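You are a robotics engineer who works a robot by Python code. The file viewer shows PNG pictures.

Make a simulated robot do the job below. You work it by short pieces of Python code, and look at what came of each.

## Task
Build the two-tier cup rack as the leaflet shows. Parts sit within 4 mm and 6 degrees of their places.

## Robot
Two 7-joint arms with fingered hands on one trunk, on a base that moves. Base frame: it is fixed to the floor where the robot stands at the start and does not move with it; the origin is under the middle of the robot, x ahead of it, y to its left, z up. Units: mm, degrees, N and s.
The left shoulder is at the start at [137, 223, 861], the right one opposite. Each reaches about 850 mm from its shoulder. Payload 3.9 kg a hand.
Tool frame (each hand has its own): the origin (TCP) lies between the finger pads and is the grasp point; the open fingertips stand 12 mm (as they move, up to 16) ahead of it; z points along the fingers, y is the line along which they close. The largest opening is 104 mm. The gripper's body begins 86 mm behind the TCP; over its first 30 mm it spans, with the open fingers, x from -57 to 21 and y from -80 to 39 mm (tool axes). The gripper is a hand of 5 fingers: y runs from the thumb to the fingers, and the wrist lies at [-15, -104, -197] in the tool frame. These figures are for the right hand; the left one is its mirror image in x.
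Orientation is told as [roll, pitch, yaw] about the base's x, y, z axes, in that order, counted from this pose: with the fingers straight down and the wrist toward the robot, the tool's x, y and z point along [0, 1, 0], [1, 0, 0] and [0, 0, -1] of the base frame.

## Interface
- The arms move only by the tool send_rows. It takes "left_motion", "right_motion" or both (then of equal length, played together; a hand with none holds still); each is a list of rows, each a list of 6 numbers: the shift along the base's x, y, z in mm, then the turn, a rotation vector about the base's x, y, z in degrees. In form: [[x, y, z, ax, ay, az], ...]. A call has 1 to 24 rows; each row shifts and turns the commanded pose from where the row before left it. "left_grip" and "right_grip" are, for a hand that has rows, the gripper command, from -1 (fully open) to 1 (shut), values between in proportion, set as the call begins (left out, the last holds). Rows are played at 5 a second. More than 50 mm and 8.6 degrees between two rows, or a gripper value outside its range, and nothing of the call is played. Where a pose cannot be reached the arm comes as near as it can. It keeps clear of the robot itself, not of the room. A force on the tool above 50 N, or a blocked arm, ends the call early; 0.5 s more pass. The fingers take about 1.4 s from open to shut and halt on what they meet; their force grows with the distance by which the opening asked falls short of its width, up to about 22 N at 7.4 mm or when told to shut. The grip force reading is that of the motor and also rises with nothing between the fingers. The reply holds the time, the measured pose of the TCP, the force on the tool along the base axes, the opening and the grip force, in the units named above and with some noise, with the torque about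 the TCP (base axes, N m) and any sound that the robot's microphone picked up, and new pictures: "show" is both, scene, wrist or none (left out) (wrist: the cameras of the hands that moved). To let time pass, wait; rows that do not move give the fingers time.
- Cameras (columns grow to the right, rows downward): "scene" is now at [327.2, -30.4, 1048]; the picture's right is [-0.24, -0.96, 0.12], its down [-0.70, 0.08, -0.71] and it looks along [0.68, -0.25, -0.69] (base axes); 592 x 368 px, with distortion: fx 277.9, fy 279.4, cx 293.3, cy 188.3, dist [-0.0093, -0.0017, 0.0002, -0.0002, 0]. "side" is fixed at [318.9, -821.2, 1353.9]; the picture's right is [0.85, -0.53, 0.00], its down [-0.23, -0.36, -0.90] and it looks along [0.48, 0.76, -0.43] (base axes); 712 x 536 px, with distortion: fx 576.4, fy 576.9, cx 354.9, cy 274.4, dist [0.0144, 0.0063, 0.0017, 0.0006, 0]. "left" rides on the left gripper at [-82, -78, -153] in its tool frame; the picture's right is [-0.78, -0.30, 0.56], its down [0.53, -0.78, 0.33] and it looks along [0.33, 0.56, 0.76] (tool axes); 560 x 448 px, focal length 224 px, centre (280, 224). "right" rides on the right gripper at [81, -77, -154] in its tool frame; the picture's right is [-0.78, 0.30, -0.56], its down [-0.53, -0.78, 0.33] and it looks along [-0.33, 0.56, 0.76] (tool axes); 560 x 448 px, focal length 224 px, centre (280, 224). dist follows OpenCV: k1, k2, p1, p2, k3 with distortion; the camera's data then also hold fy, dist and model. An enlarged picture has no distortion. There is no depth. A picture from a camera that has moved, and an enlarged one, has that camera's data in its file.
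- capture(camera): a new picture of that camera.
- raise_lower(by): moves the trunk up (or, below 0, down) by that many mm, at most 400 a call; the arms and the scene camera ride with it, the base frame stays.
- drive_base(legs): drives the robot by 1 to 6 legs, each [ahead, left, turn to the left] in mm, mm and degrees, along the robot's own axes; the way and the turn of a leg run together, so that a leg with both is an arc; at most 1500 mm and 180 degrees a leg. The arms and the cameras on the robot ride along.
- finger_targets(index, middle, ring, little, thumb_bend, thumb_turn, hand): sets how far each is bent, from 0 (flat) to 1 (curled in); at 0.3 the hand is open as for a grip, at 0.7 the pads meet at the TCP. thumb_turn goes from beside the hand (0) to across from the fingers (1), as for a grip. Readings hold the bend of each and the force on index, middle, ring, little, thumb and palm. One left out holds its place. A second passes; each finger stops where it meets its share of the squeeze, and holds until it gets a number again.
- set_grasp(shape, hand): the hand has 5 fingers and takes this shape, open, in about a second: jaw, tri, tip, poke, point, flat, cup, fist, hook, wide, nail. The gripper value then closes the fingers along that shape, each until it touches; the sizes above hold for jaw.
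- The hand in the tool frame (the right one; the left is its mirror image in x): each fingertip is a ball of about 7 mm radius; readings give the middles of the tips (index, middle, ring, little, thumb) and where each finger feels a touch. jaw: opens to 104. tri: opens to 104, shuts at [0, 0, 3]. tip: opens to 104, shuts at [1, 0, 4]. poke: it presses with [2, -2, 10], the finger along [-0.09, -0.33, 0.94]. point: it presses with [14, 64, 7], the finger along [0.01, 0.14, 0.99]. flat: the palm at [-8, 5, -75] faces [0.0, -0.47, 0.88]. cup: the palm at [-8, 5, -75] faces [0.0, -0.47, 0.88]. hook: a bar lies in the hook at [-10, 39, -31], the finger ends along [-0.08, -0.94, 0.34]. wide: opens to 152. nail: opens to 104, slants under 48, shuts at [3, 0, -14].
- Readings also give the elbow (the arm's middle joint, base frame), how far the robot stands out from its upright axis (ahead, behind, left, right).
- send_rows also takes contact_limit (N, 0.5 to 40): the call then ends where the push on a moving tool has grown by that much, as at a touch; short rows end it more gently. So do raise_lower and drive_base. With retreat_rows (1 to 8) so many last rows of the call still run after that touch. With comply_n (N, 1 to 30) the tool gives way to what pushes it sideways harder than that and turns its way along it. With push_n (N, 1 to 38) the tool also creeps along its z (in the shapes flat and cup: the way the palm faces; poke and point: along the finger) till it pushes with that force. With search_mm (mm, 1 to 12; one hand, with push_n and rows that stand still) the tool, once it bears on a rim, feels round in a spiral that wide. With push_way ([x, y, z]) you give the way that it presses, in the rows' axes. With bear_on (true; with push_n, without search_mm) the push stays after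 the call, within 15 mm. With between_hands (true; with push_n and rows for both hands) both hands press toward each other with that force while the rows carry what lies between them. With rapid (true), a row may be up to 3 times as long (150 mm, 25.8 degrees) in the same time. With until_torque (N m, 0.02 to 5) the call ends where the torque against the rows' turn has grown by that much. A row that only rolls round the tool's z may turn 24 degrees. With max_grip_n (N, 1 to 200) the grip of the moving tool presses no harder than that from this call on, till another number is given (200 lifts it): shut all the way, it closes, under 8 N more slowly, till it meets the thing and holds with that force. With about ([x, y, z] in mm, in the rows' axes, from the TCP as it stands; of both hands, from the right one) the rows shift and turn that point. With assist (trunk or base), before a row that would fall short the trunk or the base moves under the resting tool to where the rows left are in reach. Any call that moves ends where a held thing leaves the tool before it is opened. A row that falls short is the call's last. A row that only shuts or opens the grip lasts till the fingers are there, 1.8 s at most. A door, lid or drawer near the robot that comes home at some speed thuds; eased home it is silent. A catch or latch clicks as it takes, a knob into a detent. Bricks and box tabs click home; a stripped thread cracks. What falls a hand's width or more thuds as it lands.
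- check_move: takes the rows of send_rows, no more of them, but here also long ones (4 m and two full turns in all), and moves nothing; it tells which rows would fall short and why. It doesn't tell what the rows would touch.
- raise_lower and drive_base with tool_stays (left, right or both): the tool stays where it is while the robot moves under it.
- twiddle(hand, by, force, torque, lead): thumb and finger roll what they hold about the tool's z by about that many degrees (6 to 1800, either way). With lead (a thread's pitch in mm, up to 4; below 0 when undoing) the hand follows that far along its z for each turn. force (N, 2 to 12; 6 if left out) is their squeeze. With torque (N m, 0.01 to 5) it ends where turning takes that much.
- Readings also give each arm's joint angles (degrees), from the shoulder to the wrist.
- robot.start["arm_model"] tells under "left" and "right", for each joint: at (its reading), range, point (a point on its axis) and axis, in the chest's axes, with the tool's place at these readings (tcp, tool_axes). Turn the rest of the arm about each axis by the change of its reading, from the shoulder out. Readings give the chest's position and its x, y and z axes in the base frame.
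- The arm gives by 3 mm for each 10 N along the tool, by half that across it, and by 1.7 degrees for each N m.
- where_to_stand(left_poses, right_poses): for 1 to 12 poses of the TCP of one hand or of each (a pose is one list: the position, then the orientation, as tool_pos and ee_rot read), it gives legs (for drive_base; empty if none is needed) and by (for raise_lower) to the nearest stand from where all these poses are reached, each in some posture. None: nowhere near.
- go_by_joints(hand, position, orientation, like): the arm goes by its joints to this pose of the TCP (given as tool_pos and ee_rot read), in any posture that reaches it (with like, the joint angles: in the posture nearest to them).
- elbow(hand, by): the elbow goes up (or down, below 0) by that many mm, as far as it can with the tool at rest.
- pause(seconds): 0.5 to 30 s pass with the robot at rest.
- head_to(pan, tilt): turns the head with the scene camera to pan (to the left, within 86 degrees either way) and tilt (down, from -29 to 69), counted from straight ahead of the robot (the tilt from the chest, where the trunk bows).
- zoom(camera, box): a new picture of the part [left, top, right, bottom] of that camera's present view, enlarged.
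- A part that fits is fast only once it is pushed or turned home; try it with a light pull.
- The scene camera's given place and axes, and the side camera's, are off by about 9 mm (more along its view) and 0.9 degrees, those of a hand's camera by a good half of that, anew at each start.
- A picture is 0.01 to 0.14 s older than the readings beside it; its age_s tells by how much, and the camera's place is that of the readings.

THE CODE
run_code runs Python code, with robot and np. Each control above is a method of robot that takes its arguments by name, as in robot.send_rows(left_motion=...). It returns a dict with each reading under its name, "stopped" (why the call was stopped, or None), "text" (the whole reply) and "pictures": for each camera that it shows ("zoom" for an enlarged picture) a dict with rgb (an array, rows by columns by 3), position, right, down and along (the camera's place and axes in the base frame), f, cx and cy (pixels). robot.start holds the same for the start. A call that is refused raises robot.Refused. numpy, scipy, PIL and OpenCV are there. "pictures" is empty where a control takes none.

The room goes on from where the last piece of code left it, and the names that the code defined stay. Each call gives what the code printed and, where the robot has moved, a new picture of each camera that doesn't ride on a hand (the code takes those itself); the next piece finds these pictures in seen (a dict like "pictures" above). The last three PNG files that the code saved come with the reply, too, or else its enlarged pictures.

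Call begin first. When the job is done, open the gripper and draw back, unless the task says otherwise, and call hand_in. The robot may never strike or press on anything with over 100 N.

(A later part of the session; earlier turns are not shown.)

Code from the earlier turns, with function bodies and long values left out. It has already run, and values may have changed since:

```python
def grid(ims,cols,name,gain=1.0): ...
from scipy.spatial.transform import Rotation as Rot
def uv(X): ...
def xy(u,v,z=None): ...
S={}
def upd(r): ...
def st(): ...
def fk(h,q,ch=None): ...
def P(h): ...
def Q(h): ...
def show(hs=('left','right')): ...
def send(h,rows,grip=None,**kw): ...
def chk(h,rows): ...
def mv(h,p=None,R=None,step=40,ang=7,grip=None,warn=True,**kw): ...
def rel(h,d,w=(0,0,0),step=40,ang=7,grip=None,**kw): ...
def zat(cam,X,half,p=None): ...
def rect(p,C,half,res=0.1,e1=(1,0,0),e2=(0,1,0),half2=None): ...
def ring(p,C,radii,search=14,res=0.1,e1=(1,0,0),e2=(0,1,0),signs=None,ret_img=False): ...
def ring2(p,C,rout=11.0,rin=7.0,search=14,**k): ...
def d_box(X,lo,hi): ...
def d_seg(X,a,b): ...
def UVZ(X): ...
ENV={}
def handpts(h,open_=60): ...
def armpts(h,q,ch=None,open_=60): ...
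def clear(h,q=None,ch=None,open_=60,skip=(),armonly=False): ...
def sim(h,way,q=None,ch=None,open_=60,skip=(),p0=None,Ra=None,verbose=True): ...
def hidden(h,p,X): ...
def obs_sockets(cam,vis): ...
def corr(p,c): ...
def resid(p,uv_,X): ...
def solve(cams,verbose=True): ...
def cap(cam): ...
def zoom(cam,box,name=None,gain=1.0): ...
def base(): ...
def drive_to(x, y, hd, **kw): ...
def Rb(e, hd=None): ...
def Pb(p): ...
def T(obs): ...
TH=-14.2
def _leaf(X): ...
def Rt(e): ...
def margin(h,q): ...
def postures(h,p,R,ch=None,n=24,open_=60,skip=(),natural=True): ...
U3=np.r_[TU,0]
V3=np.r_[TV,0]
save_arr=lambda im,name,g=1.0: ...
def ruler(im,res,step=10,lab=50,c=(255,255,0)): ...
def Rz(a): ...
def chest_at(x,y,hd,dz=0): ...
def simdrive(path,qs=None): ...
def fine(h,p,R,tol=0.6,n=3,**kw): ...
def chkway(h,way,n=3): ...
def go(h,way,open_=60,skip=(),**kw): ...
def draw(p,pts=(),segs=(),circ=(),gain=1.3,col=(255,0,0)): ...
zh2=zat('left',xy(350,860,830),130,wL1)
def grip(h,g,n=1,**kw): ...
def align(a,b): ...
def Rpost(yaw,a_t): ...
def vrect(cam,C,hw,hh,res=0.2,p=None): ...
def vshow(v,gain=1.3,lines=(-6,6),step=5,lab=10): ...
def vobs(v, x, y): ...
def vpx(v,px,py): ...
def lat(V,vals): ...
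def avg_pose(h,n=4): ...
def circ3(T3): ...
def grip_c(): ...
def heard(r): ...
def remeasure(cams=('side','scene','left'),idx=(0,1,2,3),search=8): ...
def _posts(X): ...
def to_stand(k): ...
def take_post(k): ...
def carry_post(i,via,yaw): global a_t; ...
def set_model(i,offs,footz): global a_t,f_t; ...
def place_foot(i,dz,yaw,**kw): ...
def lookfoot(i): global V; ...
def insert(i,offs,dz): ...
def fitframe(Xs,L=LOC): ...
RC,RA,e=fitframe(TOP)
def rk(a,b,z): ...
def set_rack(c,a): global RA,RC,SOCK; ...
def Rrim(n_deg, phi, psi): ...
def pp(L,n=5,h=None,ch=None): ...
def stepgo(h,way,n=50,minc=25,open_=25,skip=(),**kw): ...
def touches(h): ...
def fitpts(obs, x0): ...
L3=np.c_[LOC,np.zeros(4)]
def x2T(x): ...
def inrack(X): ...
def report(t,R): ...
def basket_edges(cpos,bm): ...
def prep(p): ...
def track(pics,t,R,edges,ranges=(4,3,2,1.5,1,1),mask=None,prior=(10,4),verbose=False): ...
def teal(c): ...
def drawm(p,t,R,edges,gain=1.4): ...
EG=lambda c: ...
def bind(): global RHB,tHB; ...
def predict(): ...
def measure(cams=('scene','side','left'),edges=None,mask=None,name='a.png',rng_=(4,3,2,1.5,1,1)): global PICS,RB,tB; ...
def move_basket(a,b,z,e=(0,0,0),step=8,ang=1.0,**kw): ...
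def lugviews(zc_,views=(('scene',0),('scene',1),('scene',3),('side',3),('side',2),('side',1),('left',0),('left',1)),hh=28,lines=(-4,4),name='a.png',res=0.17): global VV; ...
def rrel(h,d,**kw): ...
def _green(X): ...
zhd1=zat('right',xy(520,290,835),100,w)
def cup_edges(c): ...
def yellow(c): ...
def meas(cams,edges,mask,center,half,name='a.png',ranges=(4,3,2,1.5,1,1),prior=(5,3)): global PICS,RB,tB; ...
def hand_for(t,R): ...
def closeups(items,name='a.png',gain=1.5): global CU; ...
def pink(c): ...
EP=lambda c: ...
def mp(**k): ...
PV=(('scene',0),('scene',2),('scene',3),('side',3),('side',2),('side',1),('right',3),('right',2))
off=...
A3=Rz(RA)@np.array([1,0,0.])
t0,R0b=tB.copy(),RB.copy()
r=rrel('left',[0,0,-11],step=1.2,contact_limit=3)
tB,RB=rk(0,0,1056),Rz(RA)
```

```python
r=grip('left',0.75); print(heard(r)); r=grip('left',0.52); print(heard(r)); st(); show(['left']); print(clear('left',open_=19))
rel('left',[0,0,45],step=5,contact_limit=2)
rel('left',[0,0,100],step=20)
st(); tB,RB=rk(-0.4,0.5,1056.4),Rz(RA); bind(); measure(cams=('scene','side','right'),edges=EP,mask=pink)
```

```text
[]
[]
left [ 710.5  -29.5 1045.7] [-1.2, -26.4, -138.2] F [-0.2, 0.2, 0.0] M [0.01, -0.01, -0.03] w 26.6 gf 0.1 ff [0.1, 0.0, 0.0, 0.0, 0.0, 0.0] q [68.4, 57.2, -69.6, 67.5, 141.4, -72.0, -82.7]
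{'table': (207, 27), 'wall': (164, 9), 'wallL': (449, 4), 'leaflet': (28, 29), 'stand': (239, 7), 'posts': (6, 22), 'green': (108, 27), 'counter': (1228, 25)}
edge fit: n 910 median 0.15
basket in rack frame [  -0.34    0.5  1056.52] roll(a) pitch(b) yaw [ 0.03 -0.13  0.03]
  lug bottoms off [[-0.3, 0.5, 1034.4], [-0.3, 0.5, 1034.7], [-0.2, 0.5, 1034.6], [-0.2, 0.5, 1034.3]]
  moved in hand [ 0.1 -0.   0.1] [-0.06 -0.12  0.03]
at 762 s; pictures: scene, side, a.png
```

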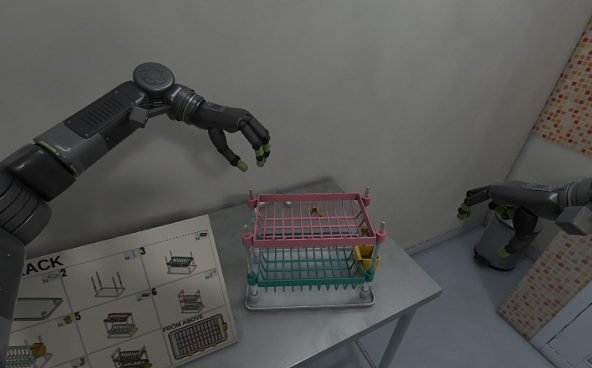

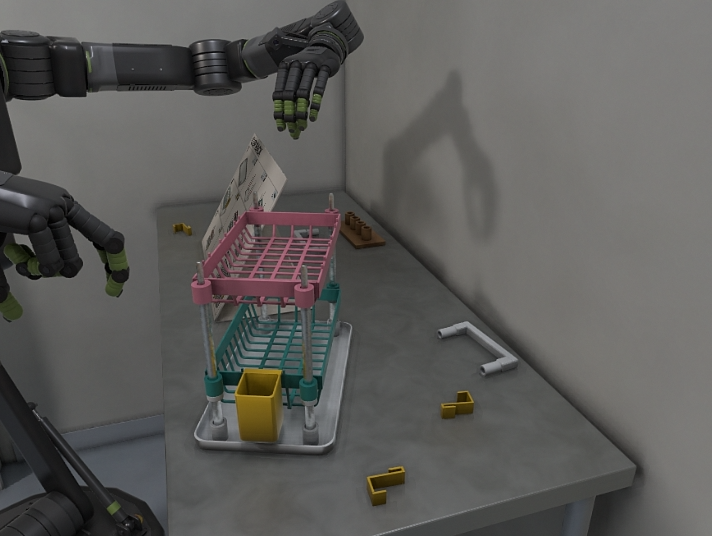

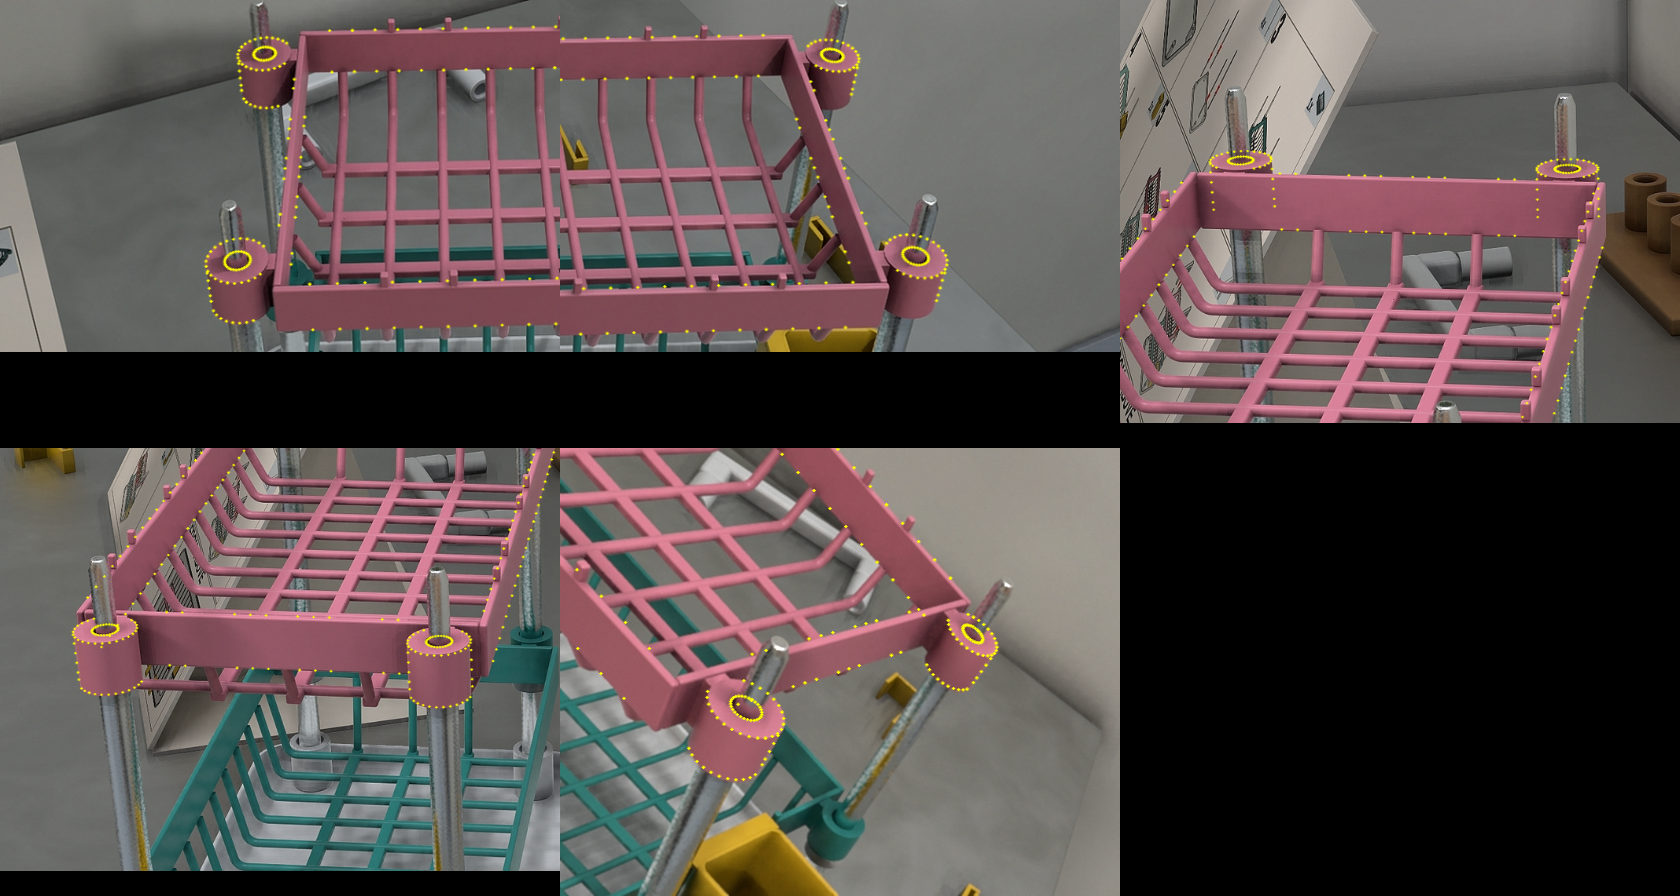

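```python
set_rack(rk(-0.1,0.25,0)[:2],RA)
def _pink(X):
    L=(np.atleast_2d(X)-np.r_[RC,0])@Rz(RA); return d_box(L,np.array([-78,-129,1018]),np.array([78,129,1057]))
ENV['pink']=_pink
zs1=zat('side',xy(520,290,830),75)
ims=[ruler(rect(zh2,xy(350,860,836),85,0.2,-V3,-U3,50),0.2,5,10),ruler(rect(zhd1,xy(515,300,836),85,0.2,-V3,-U3,50),0.2,5,10)]
grid(ims,2,'a.png',1.3); grid([zs1['rgb'],zhd1['rgb']],2,'b.png',1.3)
```

```text
at 762 s; pictures: a.png, b.png
```

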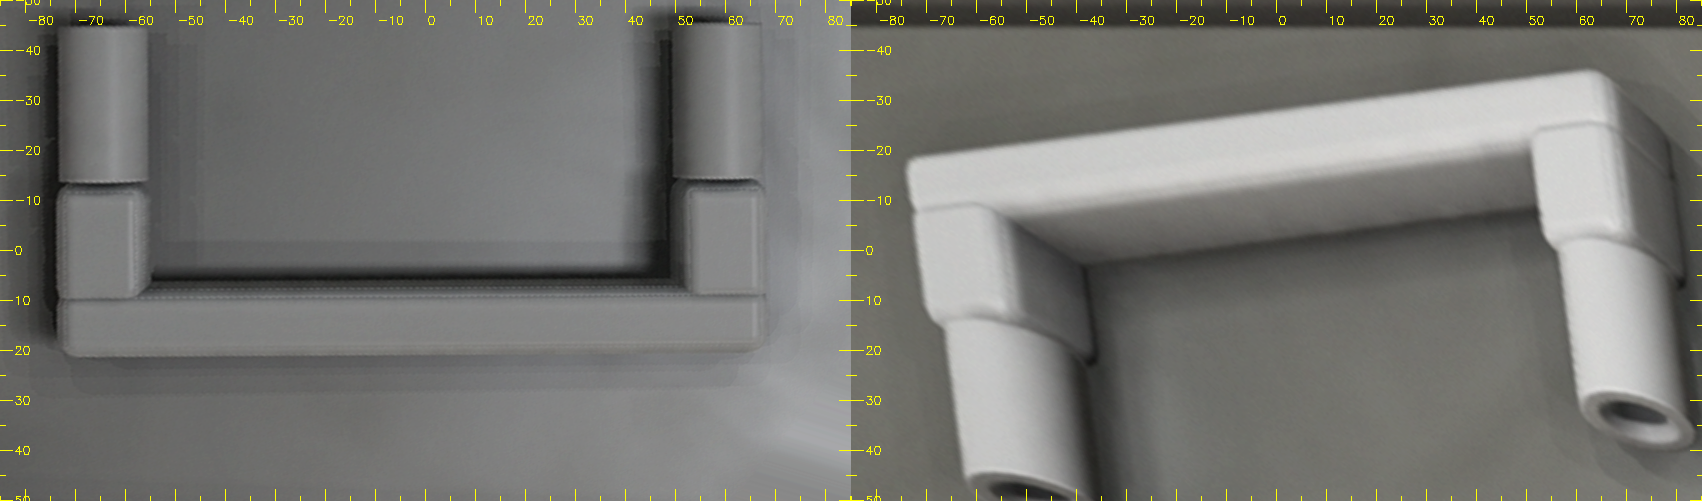

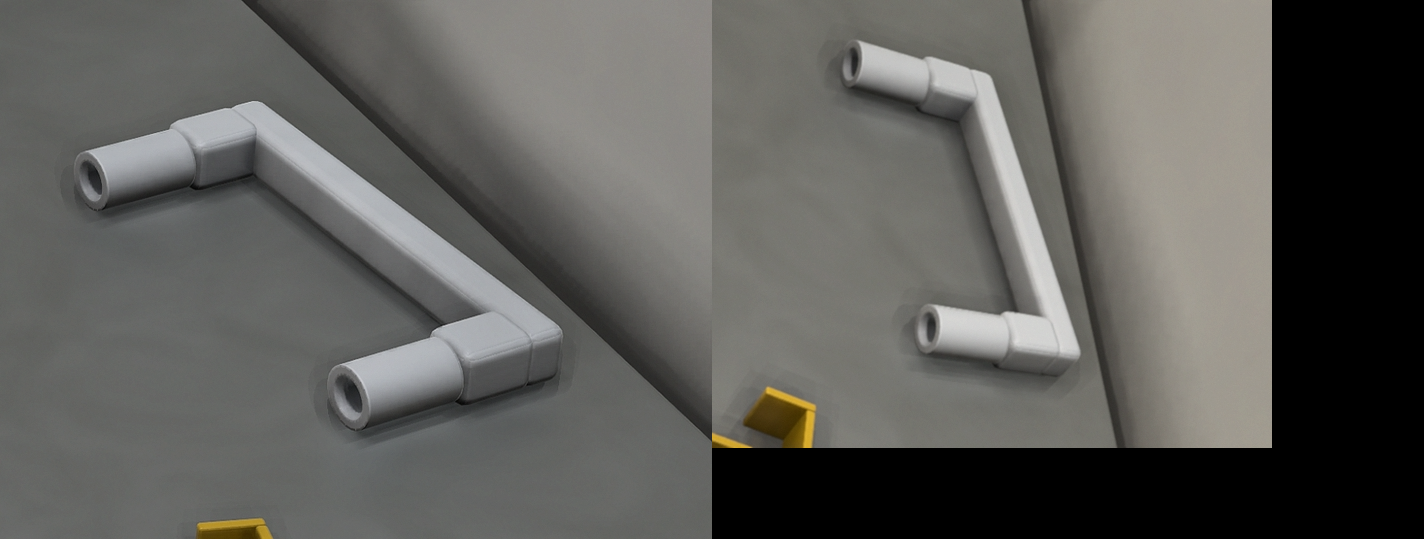

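```python
import inspect, time
st(); show()
print(base())
print(ENV)
```

```text
left [ 710.8  -28.3 1189.7] [-1.2, -26.4, -138.2] F [-0.4, -0.2, 0.0] M [0.02, 0.03, -0.03] w 26.6 gf 0.2 ff [0.0, 0.0, 0.0, 0.0, 0.0, 0.0] q [82.5, 57.5, -65.5, 68.7, 138.2, -80.4, -66.3]
right [ 349.2 -292.  1120.3] [-0.3, -10.1, -16.6] F [-0.5, 0.3, -1.1] M [-0.01, 0.03, 0.03] w 71.2 gf 0.1 ff [0.1, 0.0, 0.0, 0.1, 0.1, 0.0] q [80.4, 49.2, -70.5, 95.0, 83.1, -55.4, 1.6]
[205.7 269.5 -59.5]
{'table': <function <lambda> at 0x7fa2b3dc42c0>, 'wall': <function <lambda> at 0x7fa2b3df2c00>, 'wallL': <function <lambda> at 0x7fa2b3df2ca0>, 'leaflet': <function _leaf at 0x7fa2b3df2d40>, 'stand': <function <lambda> at 0x7fa2b3a9c540>, 'posts': <function _posts at 0x7fa2b3a8ee80>, 'green': <function _green at 0x7fa2b3a9ee80>, 'counter': <function <lambda> at 0x7fa2b3a9fec0>, 'pink': <function _pink at 0x7fa2b3a8e660>}
at 763 s; pictures: scene, side
```

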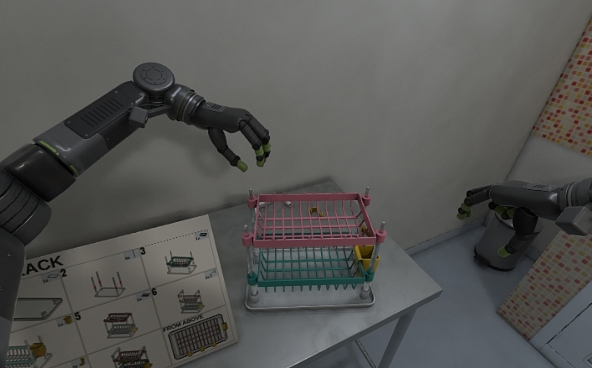

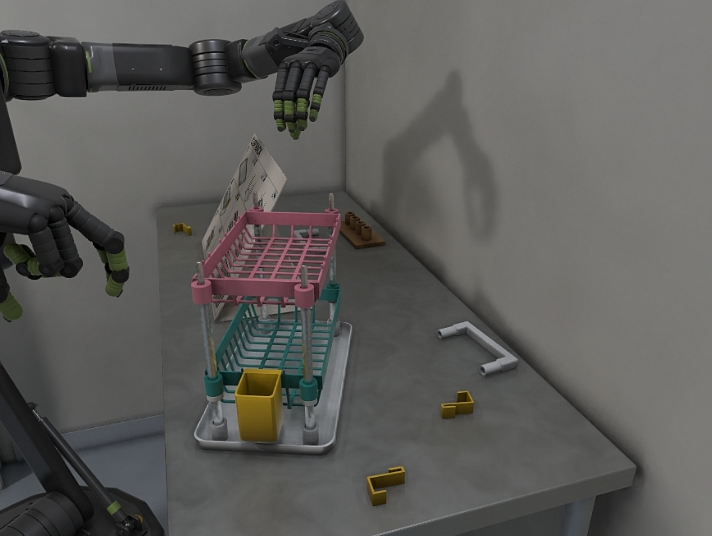

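```python
z1=zoom('scene',[130,215,250,368])
z2=zoom('side',[420,300,540,390])
z3=zoom('scene',[80,290,200,368])
grid([z1['rgb'],z2['rgb'],z3['rgb']],2,'a.png',1.5)
```

```text
at 763 s; pictures: a.png
```

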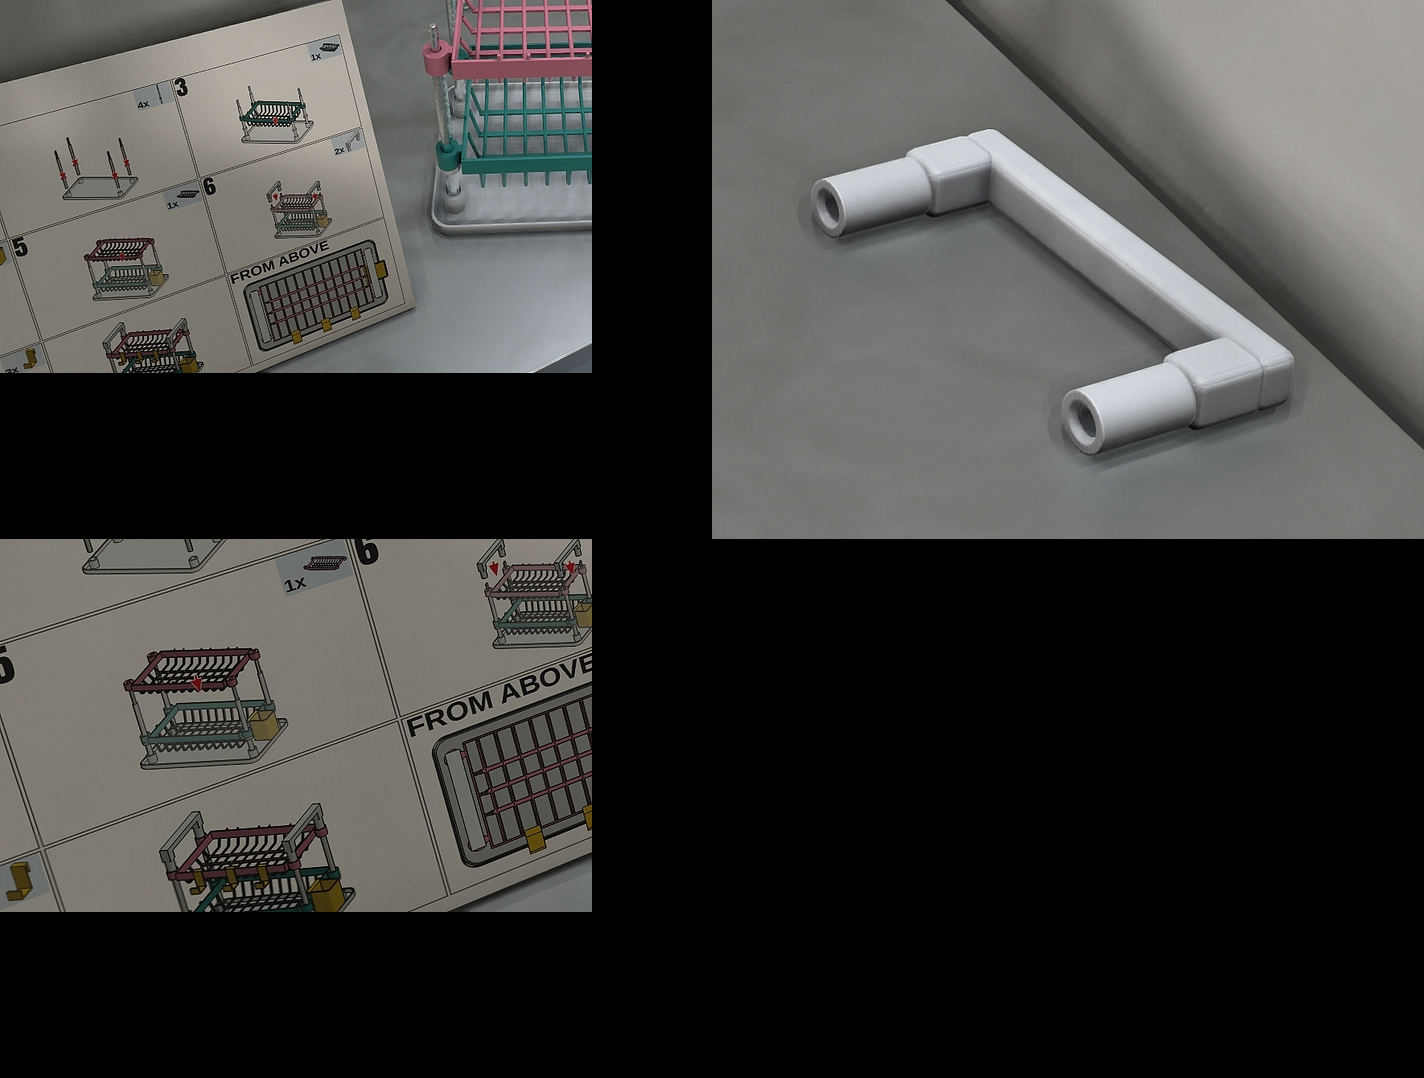

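```python
print(S['trunk travel left (down, up)'],S['chest position'],S['stands out'])
pk=xy(358,925,832); Rk=Rt([0,0,-90])
for (u,v,hd) in [(-329,598,-45),(-320,750,-30),(-320,850,-20),(-320,850,0),(-320,750,0),(-320,900,-30)]:
    for dz in (0,-100):
        ch=chest_at(*xy(u,v,0)[:2],TH+hd,dz)
        print(u,v,hd,dz); pp(postures('left',pk,Rk,ch,n=14,open_=35,natural=False),3,'left',ch)
```

```text
[-374.0, 17.0] [193.4, 293.1, 1263.0] [615.0, 312.0, 561.0, 533.0]
-329 598 -45 0
   none
-329 598 -45 -100
   [  45.   84.  -78.   31.  153.  -81. -112.] margin 11 clear -9 leaflet ('elbow', [97.0, 949.0, 1126.0])
   [  89.   82. -144.   31.   -4.   79.   62.] margin 3 clear -14 leaflet ('elbow', [109.0, 935.0, 1145.0])
   [ 12.  68.  22.  31. -94.  97.  77.] margin 18 clear -26 leaflet ('elbow', [85.0, 937.0, 1053.0])
-320 750 -30 0
   [ 55.  47. -60.  27. -64.  71.  82.] margin 25 clear 27 leaflet ('elbow', [89.0, 1038.0, 1134.0])
   [  61.   48.  -85.   27.  137.  -67. -101.] margin 25 clear 27 leaflet ('elbow', [96.0, 1038.0, 1152.0])
   [ 50.  44. -35.  27. -86.  76.  84.] margin 25 clear 24 leaflet ('elbow', [83.0, 1030.0, 1116.0])
-320 750 -30 -100
   [ 49.  53. -33.  48. -86.  82. 100.] margin 33 clear 44 leaflet ('elbow', [74.0, 1079.0, 1041.0])
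   [ 53.  56. -44.  48. 103. -79. -81.] margin 36 clear 44 leaflet ('elbow', [77.0, 1087.0, 1056.0])
   [ 65.  60. -72.  48. 121. -71. -84.] margin 43 clear 44 leaflet ('elbow', [83.0, 1095.0, 1091.0])
-320 850 -20 0
   none
-320 850 -20 -100
   [ 78.  31. -94.  29. -48.  68.  96.] margin 27 clear 44 leaflet ('elbow', [87.0, 1102.0, 1100.0])
   [ 64.  23. -25.  29.  69. -84. -81.] margin 27 clear 44 leaflet ('elbow', [74.0, 1076.0, 1045.0])
   [  82.   30. -110.   29.  147.  -66.  -87.] margin 17 clear 44 leaflet ('elbow', [90.0, 1098.0, 1114.0])
-320 850 0 0
   none
-320 850 0 -100
   none
-320 750 0 0
   none
-320 750 0 -100
   none
-320 900 -30 0
   [ 54.  32. -41.  30. -91.  68.  98.] margin 28 clear 44 leaflet ('elbow', [92.0, 1111.0, 1108.0])
   [ 67.  37. -93.  30. -44.  57.  92.] margin 28 clear 44 leaflet ('elbow', [111.0, 1119.0, 1153.0])
   [  70.   36. -105.   30.  149.  -55.  -91.] margin 15 clear 44 leaflet ('elbow', [115.0, 1115.0, 1163.0])
-320 900 -30 -100
   [ 61.  44. -56.  50. 100. -70. -67.] margin 45 clear 44 leaflet ('elbow', [103.0, 1165.0, 1054.0])
   [ 53.  37. -29.  50.  79. -80. -67.] margin 35 clear 44 leaflet ('elbow', [92.0, 1142.0, 1016.0])
   [  88.   45. -118.   50.  -31.   53.  100.] margin 29 clear 44 leaflet ('elbow', [123.0, 1158.0, 1143.0])
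at 763 s; pictures: none, as the robot has not moved
```

```python
def inrob(X):
    b=base(); return Rz(-b[2])@(np.asarray(X,float)-np.r_[b[:2],0])
print(inrob(P('right')),inrob(P('left')))
wayR=[(Pb([330,-330,1170]),Rb([0,-10,35]))]
sim('right',wayR)
stepgo('right',wayR,n=100)
wayL=[(P('left')+[0,0,60]-60*U3+60*V3,Rt([0,-15,-105]))]
sim('left',wayL)
stepgo('left',wayL,n=100)
standH=(*xy(-320,830,0)[:2],TH-35)
b=base()
simdrive([(b[0],b[1],standH[2]),standH])
```

```text
[ 556.64 -161.34 1120.3 ] [ 512.95  284.06 1189.7 ]
sim right err 0.0 q [ 80. 103. -64. 129. 109. -55.  -8.] {}
 at [-332.  132. 1166.] elbow [-747.  250. 1283.] q [ 79. 104. -62. 130. 109. -54.  -8.] {}
sim left err 0.0 q [ 98.  74. -71. 100. 123. -70. -29.] {'leaflet': (92, 27), 'posts': (103, 27)}
 at [ 172.  496. 1252.] elbow [ 131.  892. 1284.] q [ 94.  75. -68. 101. 122. -70. -30.] {}
drive clearance {('left', 'wallL'): (49, 4), ('left', 'leaflet'): (147, 27)}
at 769 s; pictures: scene, side
```

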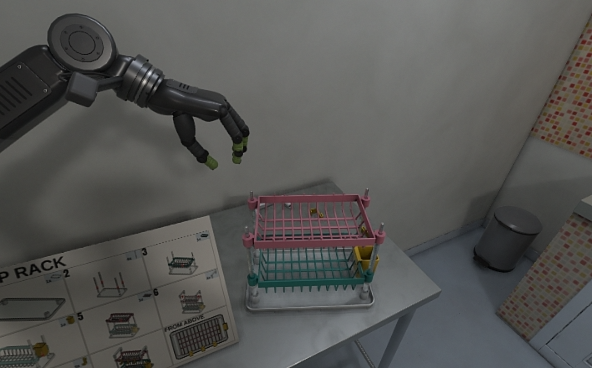

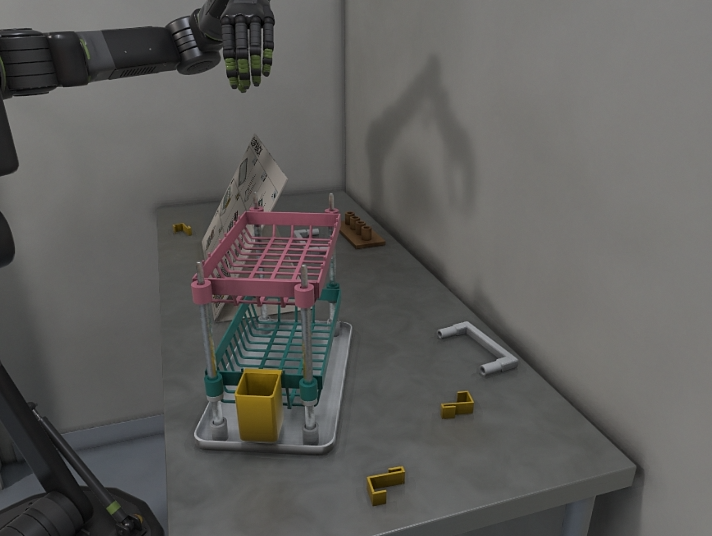

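```python
for (u,v,hd,dz) in [(-315,770,-35,-80),(-315,770,-40,-120),(-315,720,-30,-100),(-315,800,-40,-80)]:
    g=(*xy(u,v,0)[:2],TH+hd); print(u,v,hd,dz); b=base()
    simdrive([(b[0],b[1],g[2]),g])
    ch=chest_at(*g)
    q,e,w=sim('left',[(xy(340,800,1230),Rt([0,-10,-95])),(xy(370,900,1130),Rk)],ch=ch,open_=35)
    ch=chest_at(*g,dz)
    q,e,w=sim('left',[(xy(370,925,950),Rk),(pk,Rk)],q=q,ch=ch,open_=35,skip=('table',))
    print('   elbow',uv(fk('left',q,ch)[2][3]).round(0))
```

```text
-315 770 -35 -80
drive clearance {('left', 'wallL'): (109, 4), ('left', 'leaflet'): (145, 27)}
sim left err 0.0 q [ 88.  68. -74.  58. 115. -85. -63.] {'wallL': (118, 4), 'leaflet': (112, 23), 'stand': (88, 26)}
sim left err 0.0 q [ 61.  67. -77.  54. 128. -63. -84.] {'leaflet': (30, 10), 'stand': (64, 15)}
   elbow [  97. 1116. 1120.]
-315 770 -40 -120
drive clearance {('left', 'wallL'): (145, 4), ('left', 'leaflet'): (144, 27)}
sim left err 0.0 q [ 87.  77. -74.  64. 116. -84. -62.] {'leaflet': (112, 23), 'stand': (88, 26)}
sim left err 0.0 q [ 65.  79. -82.  64. 131. -62. -81.] {'wallL': (119, 4), 'leaflet': (30, 10), 'stand': (64, 15)}
   elbow [ 100. 1131. 1113.]
-315 720 -30 -100
drive clearance {('left', 'wallL'): (125, 4), ('left', 'leaflet'): (147, 27)}
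sim left err 0.0 q [ 89.  62. -74.  49. 115. -90. -70.] {'leaflet': (112, 23), 'stand': (88, 26)}
sim left err 0.0 q [ 65.  62. -75.  46. 125. -72. -88.] {'leaflet': (30, 10), 'stand': (64, 15)}
   elbow [  81. 1075. 1098.]
-315 800 -40 -80
drive clearance {('left', 'wallL'): (115, 4), ('left', 'leaflet'): (144, 27)}
sim left err 0.0 q [ 87.  74. -74.  65. 115. -83. -59.] {'wallL': (118, 4), 'leaflet': (112, 23), 'stand': (88, 26)}
sim left err 0.0 q [ 61.  74. -81.  61. 131. -58. -81.] {'wallL': (103, 4), 'leaflet': (30, 10), 'stand': (64, 15)}
   elbow [ 111. 1140. 1134.]
at 769 s; pictures: none, as the robot has not moved
```

```python
ENV['stand']=lambda X: d_box(UVZ(X),np.array([460,790,822]),np.array([530,1000,870]))
standH=(*xy(-315,770,0)[:2],TH-37)
drive_to(*standH)
robot.set_grasp(shape='tri',hand='left'); st()
stepgo('left',[(xy(340,800,1230),Rt([0,-10,-95])),(xy(385,900,1130),Rk)],n=80,open_=60)
r=upd(robot.raise_lower(by=-90)); show('left' if False else None) if False else None
print(uv(P('left')),clear('left'))
pl=cap('left'); 
zl=zat('left',xy(365,865,831),110,pl)
grid([pl['rgb'],zl['rgb']],2,'a.png',1.4)
```

```text
base [264.6 430.1 -50.6] uv [-311.36  768.19] out [488.0, 309.0, 602.0, 614.0]
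 at [ 342.  800. 1230.] elbow [ 126. 1071. 1288.] q [ 96.  64. -70.  62. 120. -87. -53.] {}
 at [ 387.  902. 1130.] elbow [ 117. 1090. 1264.] q [ 88.  68. -71.  53. 113. -88. -66.] {}
[ 387.25  901.65 1040.  ] {'table': (207, 24), 'wall': (116, 9), 'wallL': (181, 4), 'leaflet': (69, 6), 'stand': (169, 25), 'posts': (409, 23), 'green': (441, 23), 'counter': (1680, 23), 'pink': (426, 23)}
at 779 s; pictures: scene, side, a.png
```

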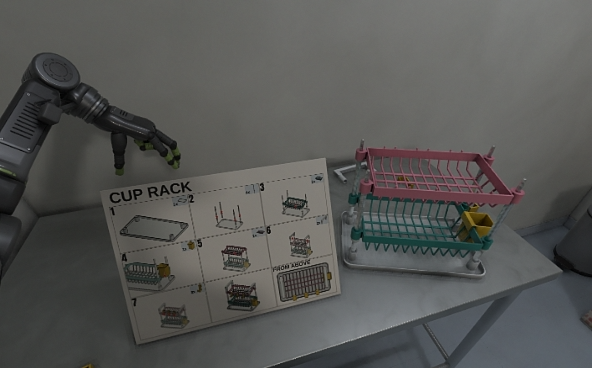

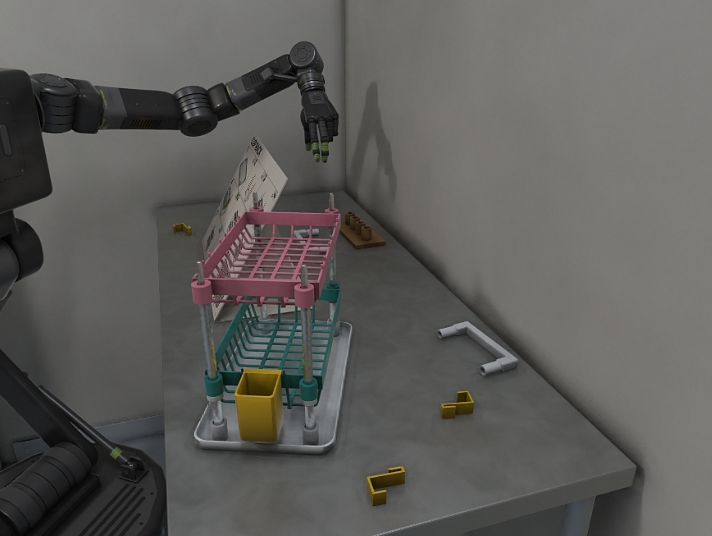

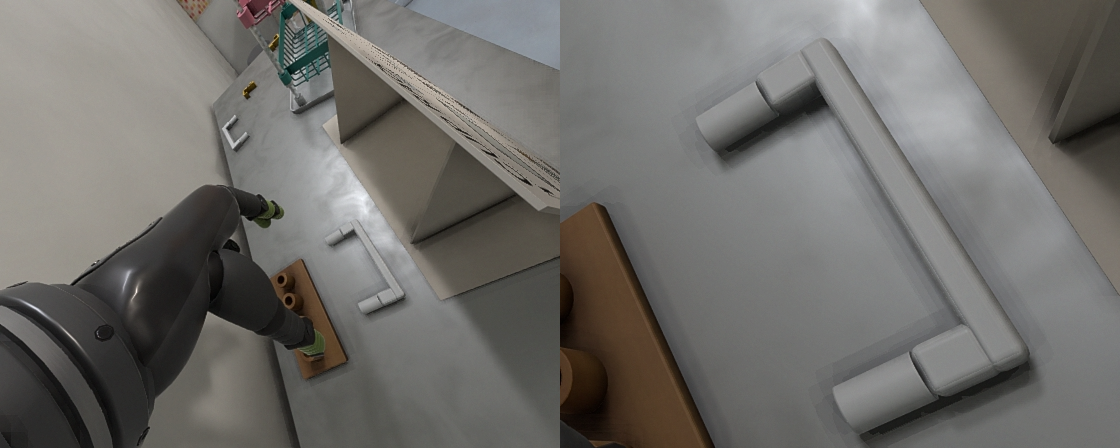

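```python
zl1=zl
grip('left',0.3,n=4,max_grip_n=12)
stepgo('left',[(xy(385,915,930),Rk)],n=60,open_=36)
zl2=zat('left',xy(365,865,831),95)
ims=[ruler(rect(z,xy(365,865,839),90,0.2,-V3,-U3,50),0.2,5,20) for z in (zl1,zl2)]
grid(ims,1,'a.png',1.4)
print(S['left_fingertips'])
```

```text
at [384. 917. 930.] elbow [ 109. 1087. 1085.] q [ 50.  63. -25.  56.  96. -89. -71.] {'leaflet': (37, 10), 'stand': (68, 25)}
[[-8.1, 25.0, 4.1], [8.5, 24.7, 3.4], [25.0, -7.9, -54.9], [37.6, -8.3, -61.5], [0.2, -26.5, 3.0]]
at 783 s; pictures: scene, side, a.png
```

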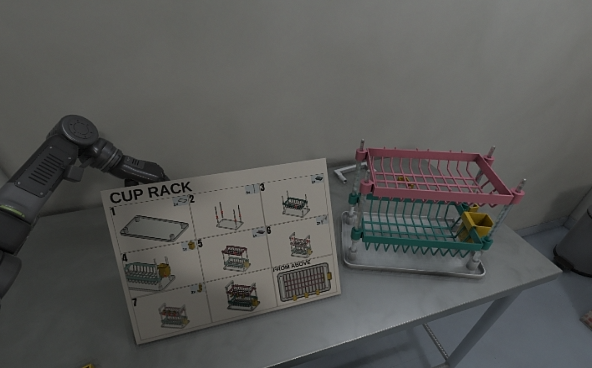

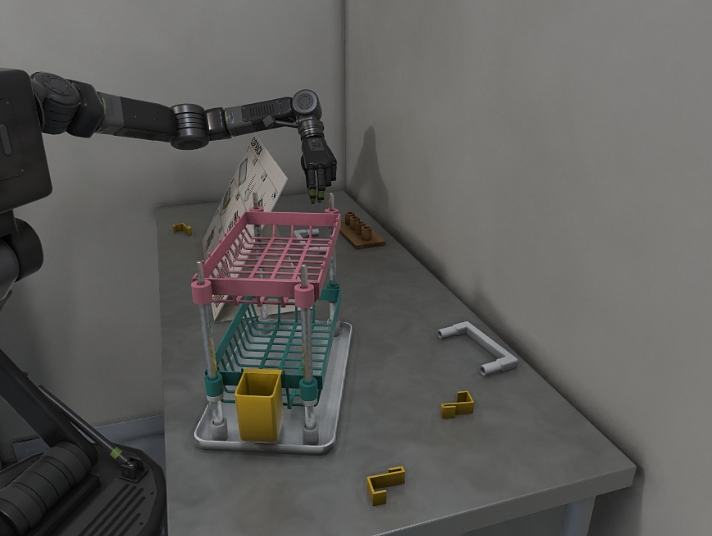

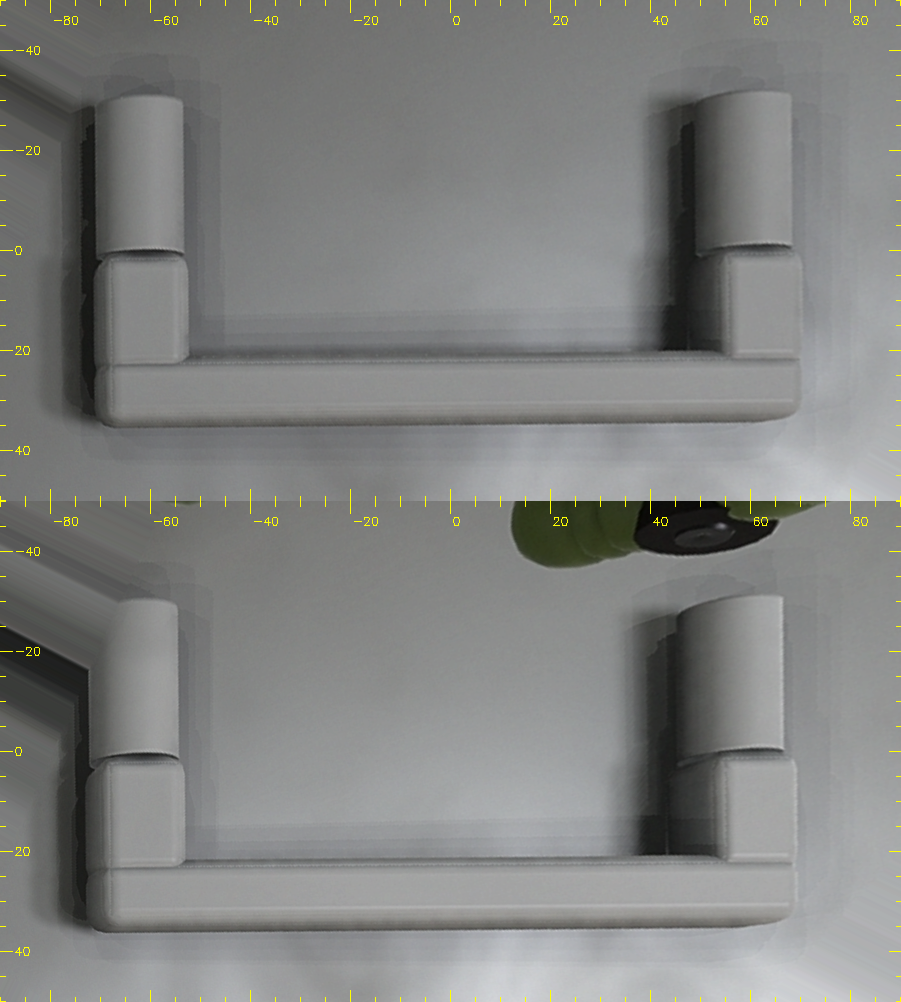

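```python
HD=dict(s=62.1,r=8.5,zt=31,zb=53,H=65,w=8.3,rr=2.5)
def handle_edges(c):
    s,r,zt,zb,H,w,rr=[HD[k] for k in('s','r','zt','zb','H','w','rr')]
    pts=[];tan=[]
    def line(a,b,n=8):
        a=np.array(a,float);b=np.array(b,float)
        for t in np.linspace(0.08,0.92,n): pts.append(a+(b-a)*t); tan.append((b-a)/np.linalg.norm(b-a))
    def sil(cen,half,rad,cc):   # silhouette points of a rounded rectangle
        d=cc-cen; D=np.linalg.norm(d); d=d/D; out=[]
        for sg in(-1,1):
            n=sg*np.array([-d[1],d[0]]); n=n+d*(max(half)/D); n/=np.linalg.norm(n)
            out.append(cen+np.sign(n)*(np.array(half)-rad)+rad*n)
        return out
    for sg in(-1,1):
        cen=np.array([sg*s,0.])
        for q in sil(cen,(r,r),r,c[:2]): line([*q,2],[*q,zt-2],10)
        for q in sil(cen,(w,w),rr,c[:2]): line([*q,zt+3],[*q,zb-4],5)
        d=c[:2]-cen; a0=np.arctan2(d[1],d[0])
        for a in np.radians(np.linspace(-70,70,8)):
            for a_ in ([a0+a] if c[2]>0 else [a0+a,a0+a+np.pi]):
                pts.append(np.r_[cen+(r-0.2)*np.array([np.cos(a_),np.sin(a_)]),0.1]); tan.append([-np.sin(a_),np.cos(a_),0])
    for q in sil(np.array([0,(zb+H)/2]),(w,(H-zb)/2),rr,c[1:]):
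        L=s-14 if q[1]<(zb+H)/2 else s+4
        line([-L,*q],[L,*q],24)
    return np.array(pts),np.array(tan)
# handle frame: origin between the tube mouths, x along the bar, z from mouths to bar
tH=xy(396,866,830.5); zH=-U3; xH=V3; RH=np.c_[xH,np.cross(zH,xH),zH]
zl3=zat('left',xy(365,865,831),110)
zs=zat('side',xy(365,865,831),100)
for pics in ([zl1],[zl3],[zl1,zl3]):
    t2,R2=track(pics,tH,RH,handle_edges,ranges=(3,2,1.5,1,1),prior=(3,2),verbose=True); print(uv(t2),Rot.from_matrix(Rz(-TH)@R2@(Rz(-TH)@RH).T).as_rotvec(degrees=True))
grid([drawm(p,t2,R2,handle_edges) for p in (zl1,zl3,zs)],3,'a.png')
```

```text
edge fit: n 121 median 0.1
[395.84 865.14 832.52] [1.83 3.09 0.78]
edge fit: n 124 median 0.11
[395.4  865.37 831.88] [0.77 2.41 0.6 ]
edge fit: n 242 median 0.23
[395.88 864.91 830.61] [0.63 4.08 0.58]
at 783 s; pictures: none, as the robot has not moved
```

```python
grid([drawm(p,t2,R2,handle_edges) for p in (zl1,zl3,zs)],2,'a.png')
tH2=t2.copy(); RH2=R2.copy()
for z in (0,31,42,53,65): print(z,uv(t2+R2@[62.1,0,z]),uv(t2+R2@[-62.1,0,z]))
```

```text
0 [395.28 927.   831.31] [396.48 802.82 829.9 ]
31 [364.36 926.68 833.51] [365.56 802.49 832.1 ]
42 [353.39 926.57 834.29] [354.59 802.38 832.89]
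53 [342.42 926.45 835.07] [343.62 802.26 833.67]
65 [330.45 926.32 835.93] [331.65 802.14 834.52]
at 783 s; pictures: a.png
```

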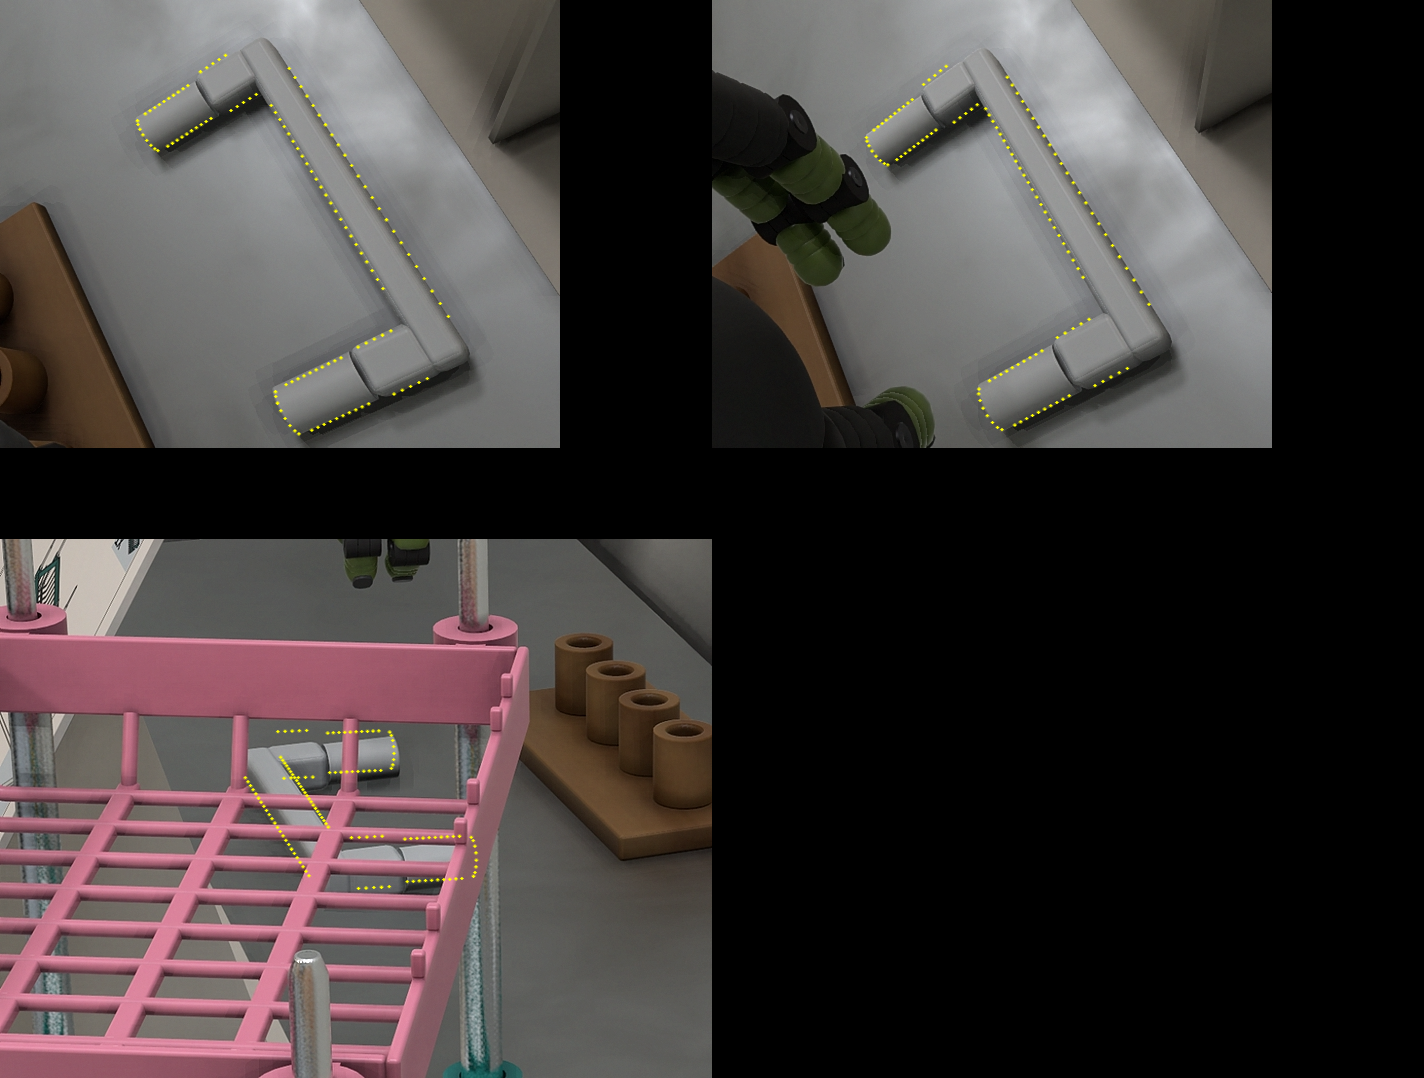

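```python
Rk=Rt([0,0,-90+0.6])
stepgo('left',[(xy(362,926.5,870),Rk)],n=40,open_=36,minc=15,skip=('table',))
fine('left',xy(360,926.5,852),Rk)
zl4=zat('left',xy(360,905,835),60)
def flatfit(pics,t,R,edges,zc,n=3):
    for k in range(n):
        t,R=track(pics,t,R,edges,ranges=(2,1.5,1),prior=(1.5,0.3))
    return t,R
tH=xy(396,864.8,830); RH=Rz(0.6)@np.c_[V3,np.cross(-U3,V3),-U3]
grid([drawm(zl4,tH,RH,handle_edges),zat('side',xy(360,926,845),60)['rgb']],2,'a.png',1.1)
print(uv(P('left')),clear('left',open_=36))
```

```text
at [362. 928. 869.] elbow [  84. 1116. 1067.] q [ 35.  66. -21.  62. 100. -80. -72.] {'leaflet': (44, 10), 'stand': (51, 26)}
[360.48 927.16 852.  ] {'table': (18, 24), 'wall': (141, 9), 'wallL': (140, 4), 'leaflet': (52, 10), 'stand': (49, 26), 'posts': (441, 23), 'green': (460, 23), 'counter': (1691, 0), 'pink': (480, 16)}
at 788 s; pictures: scene, side, a.png
```

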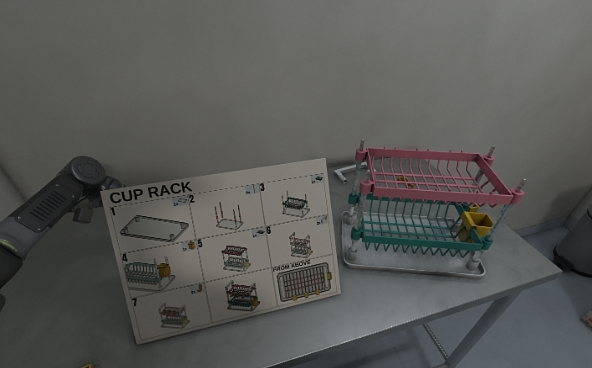

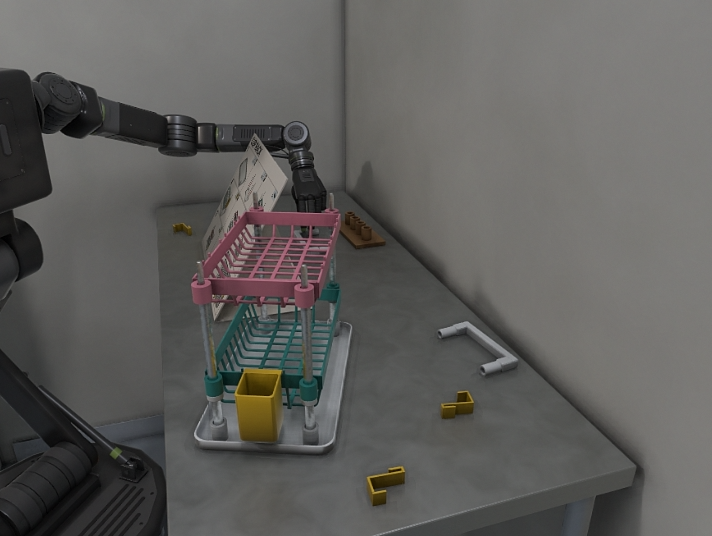

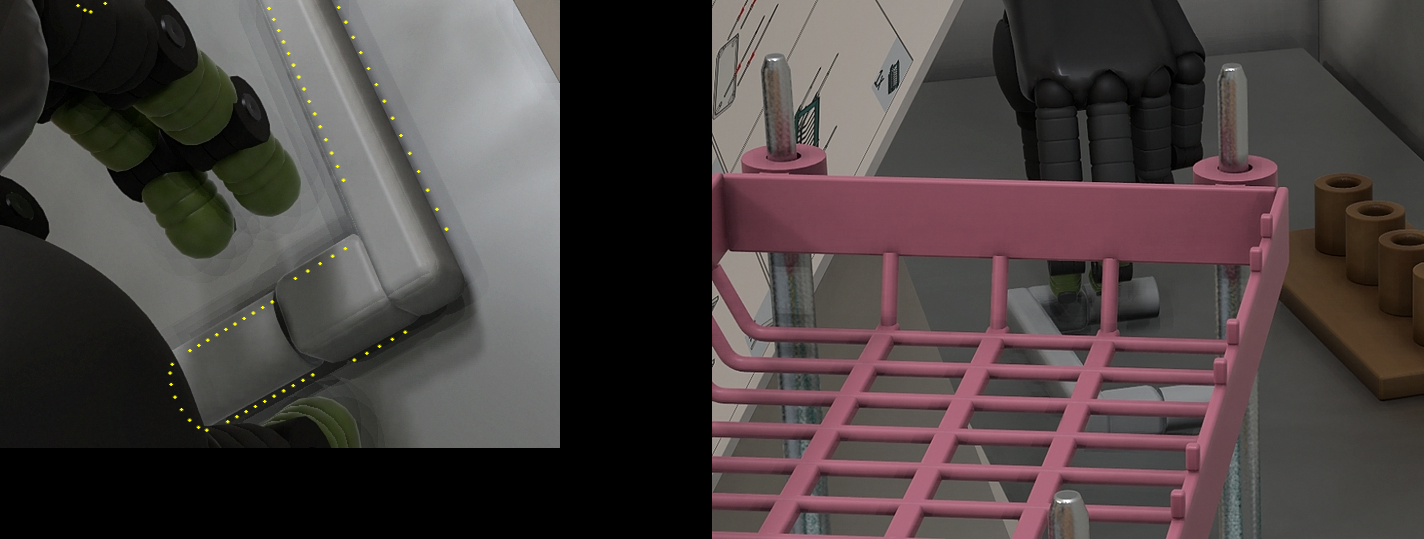

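```python
fine('left',xy(360.5,925,846),Rk)
r=rel('left',[0,0,-16],step=2,contact_limit=2.0); print(r['stopped'],uv(P('left'))); show(['left']); touches('left')
```

```text
STOPPED: stopped in row 8 (left hand): the force on the tool changed by as much as was asked; the commanded pose now lies on the row's line, as far along as the tool got
stopped in row 8 (left hand): the force on the tool changed by as much as was asked; the commanded pose now lies on the row's line, as far along as the tool got [359.78 925.84 831.5 ]
left [953.9 418.3 831.5] [0.2, -0.1, -103.7] F [0.3, -1.0, 1.1] M [0.03, -0.02, 0.01] w 35.8 gf 0.1 ff [0.4, 0.0, 0.0, 0.0, 0.8, 0.0] q [32.1, 63.1, -21.0, 59.5, 100.0, -76.7, -76.0]
at 794 s; pictures: scene, side
```

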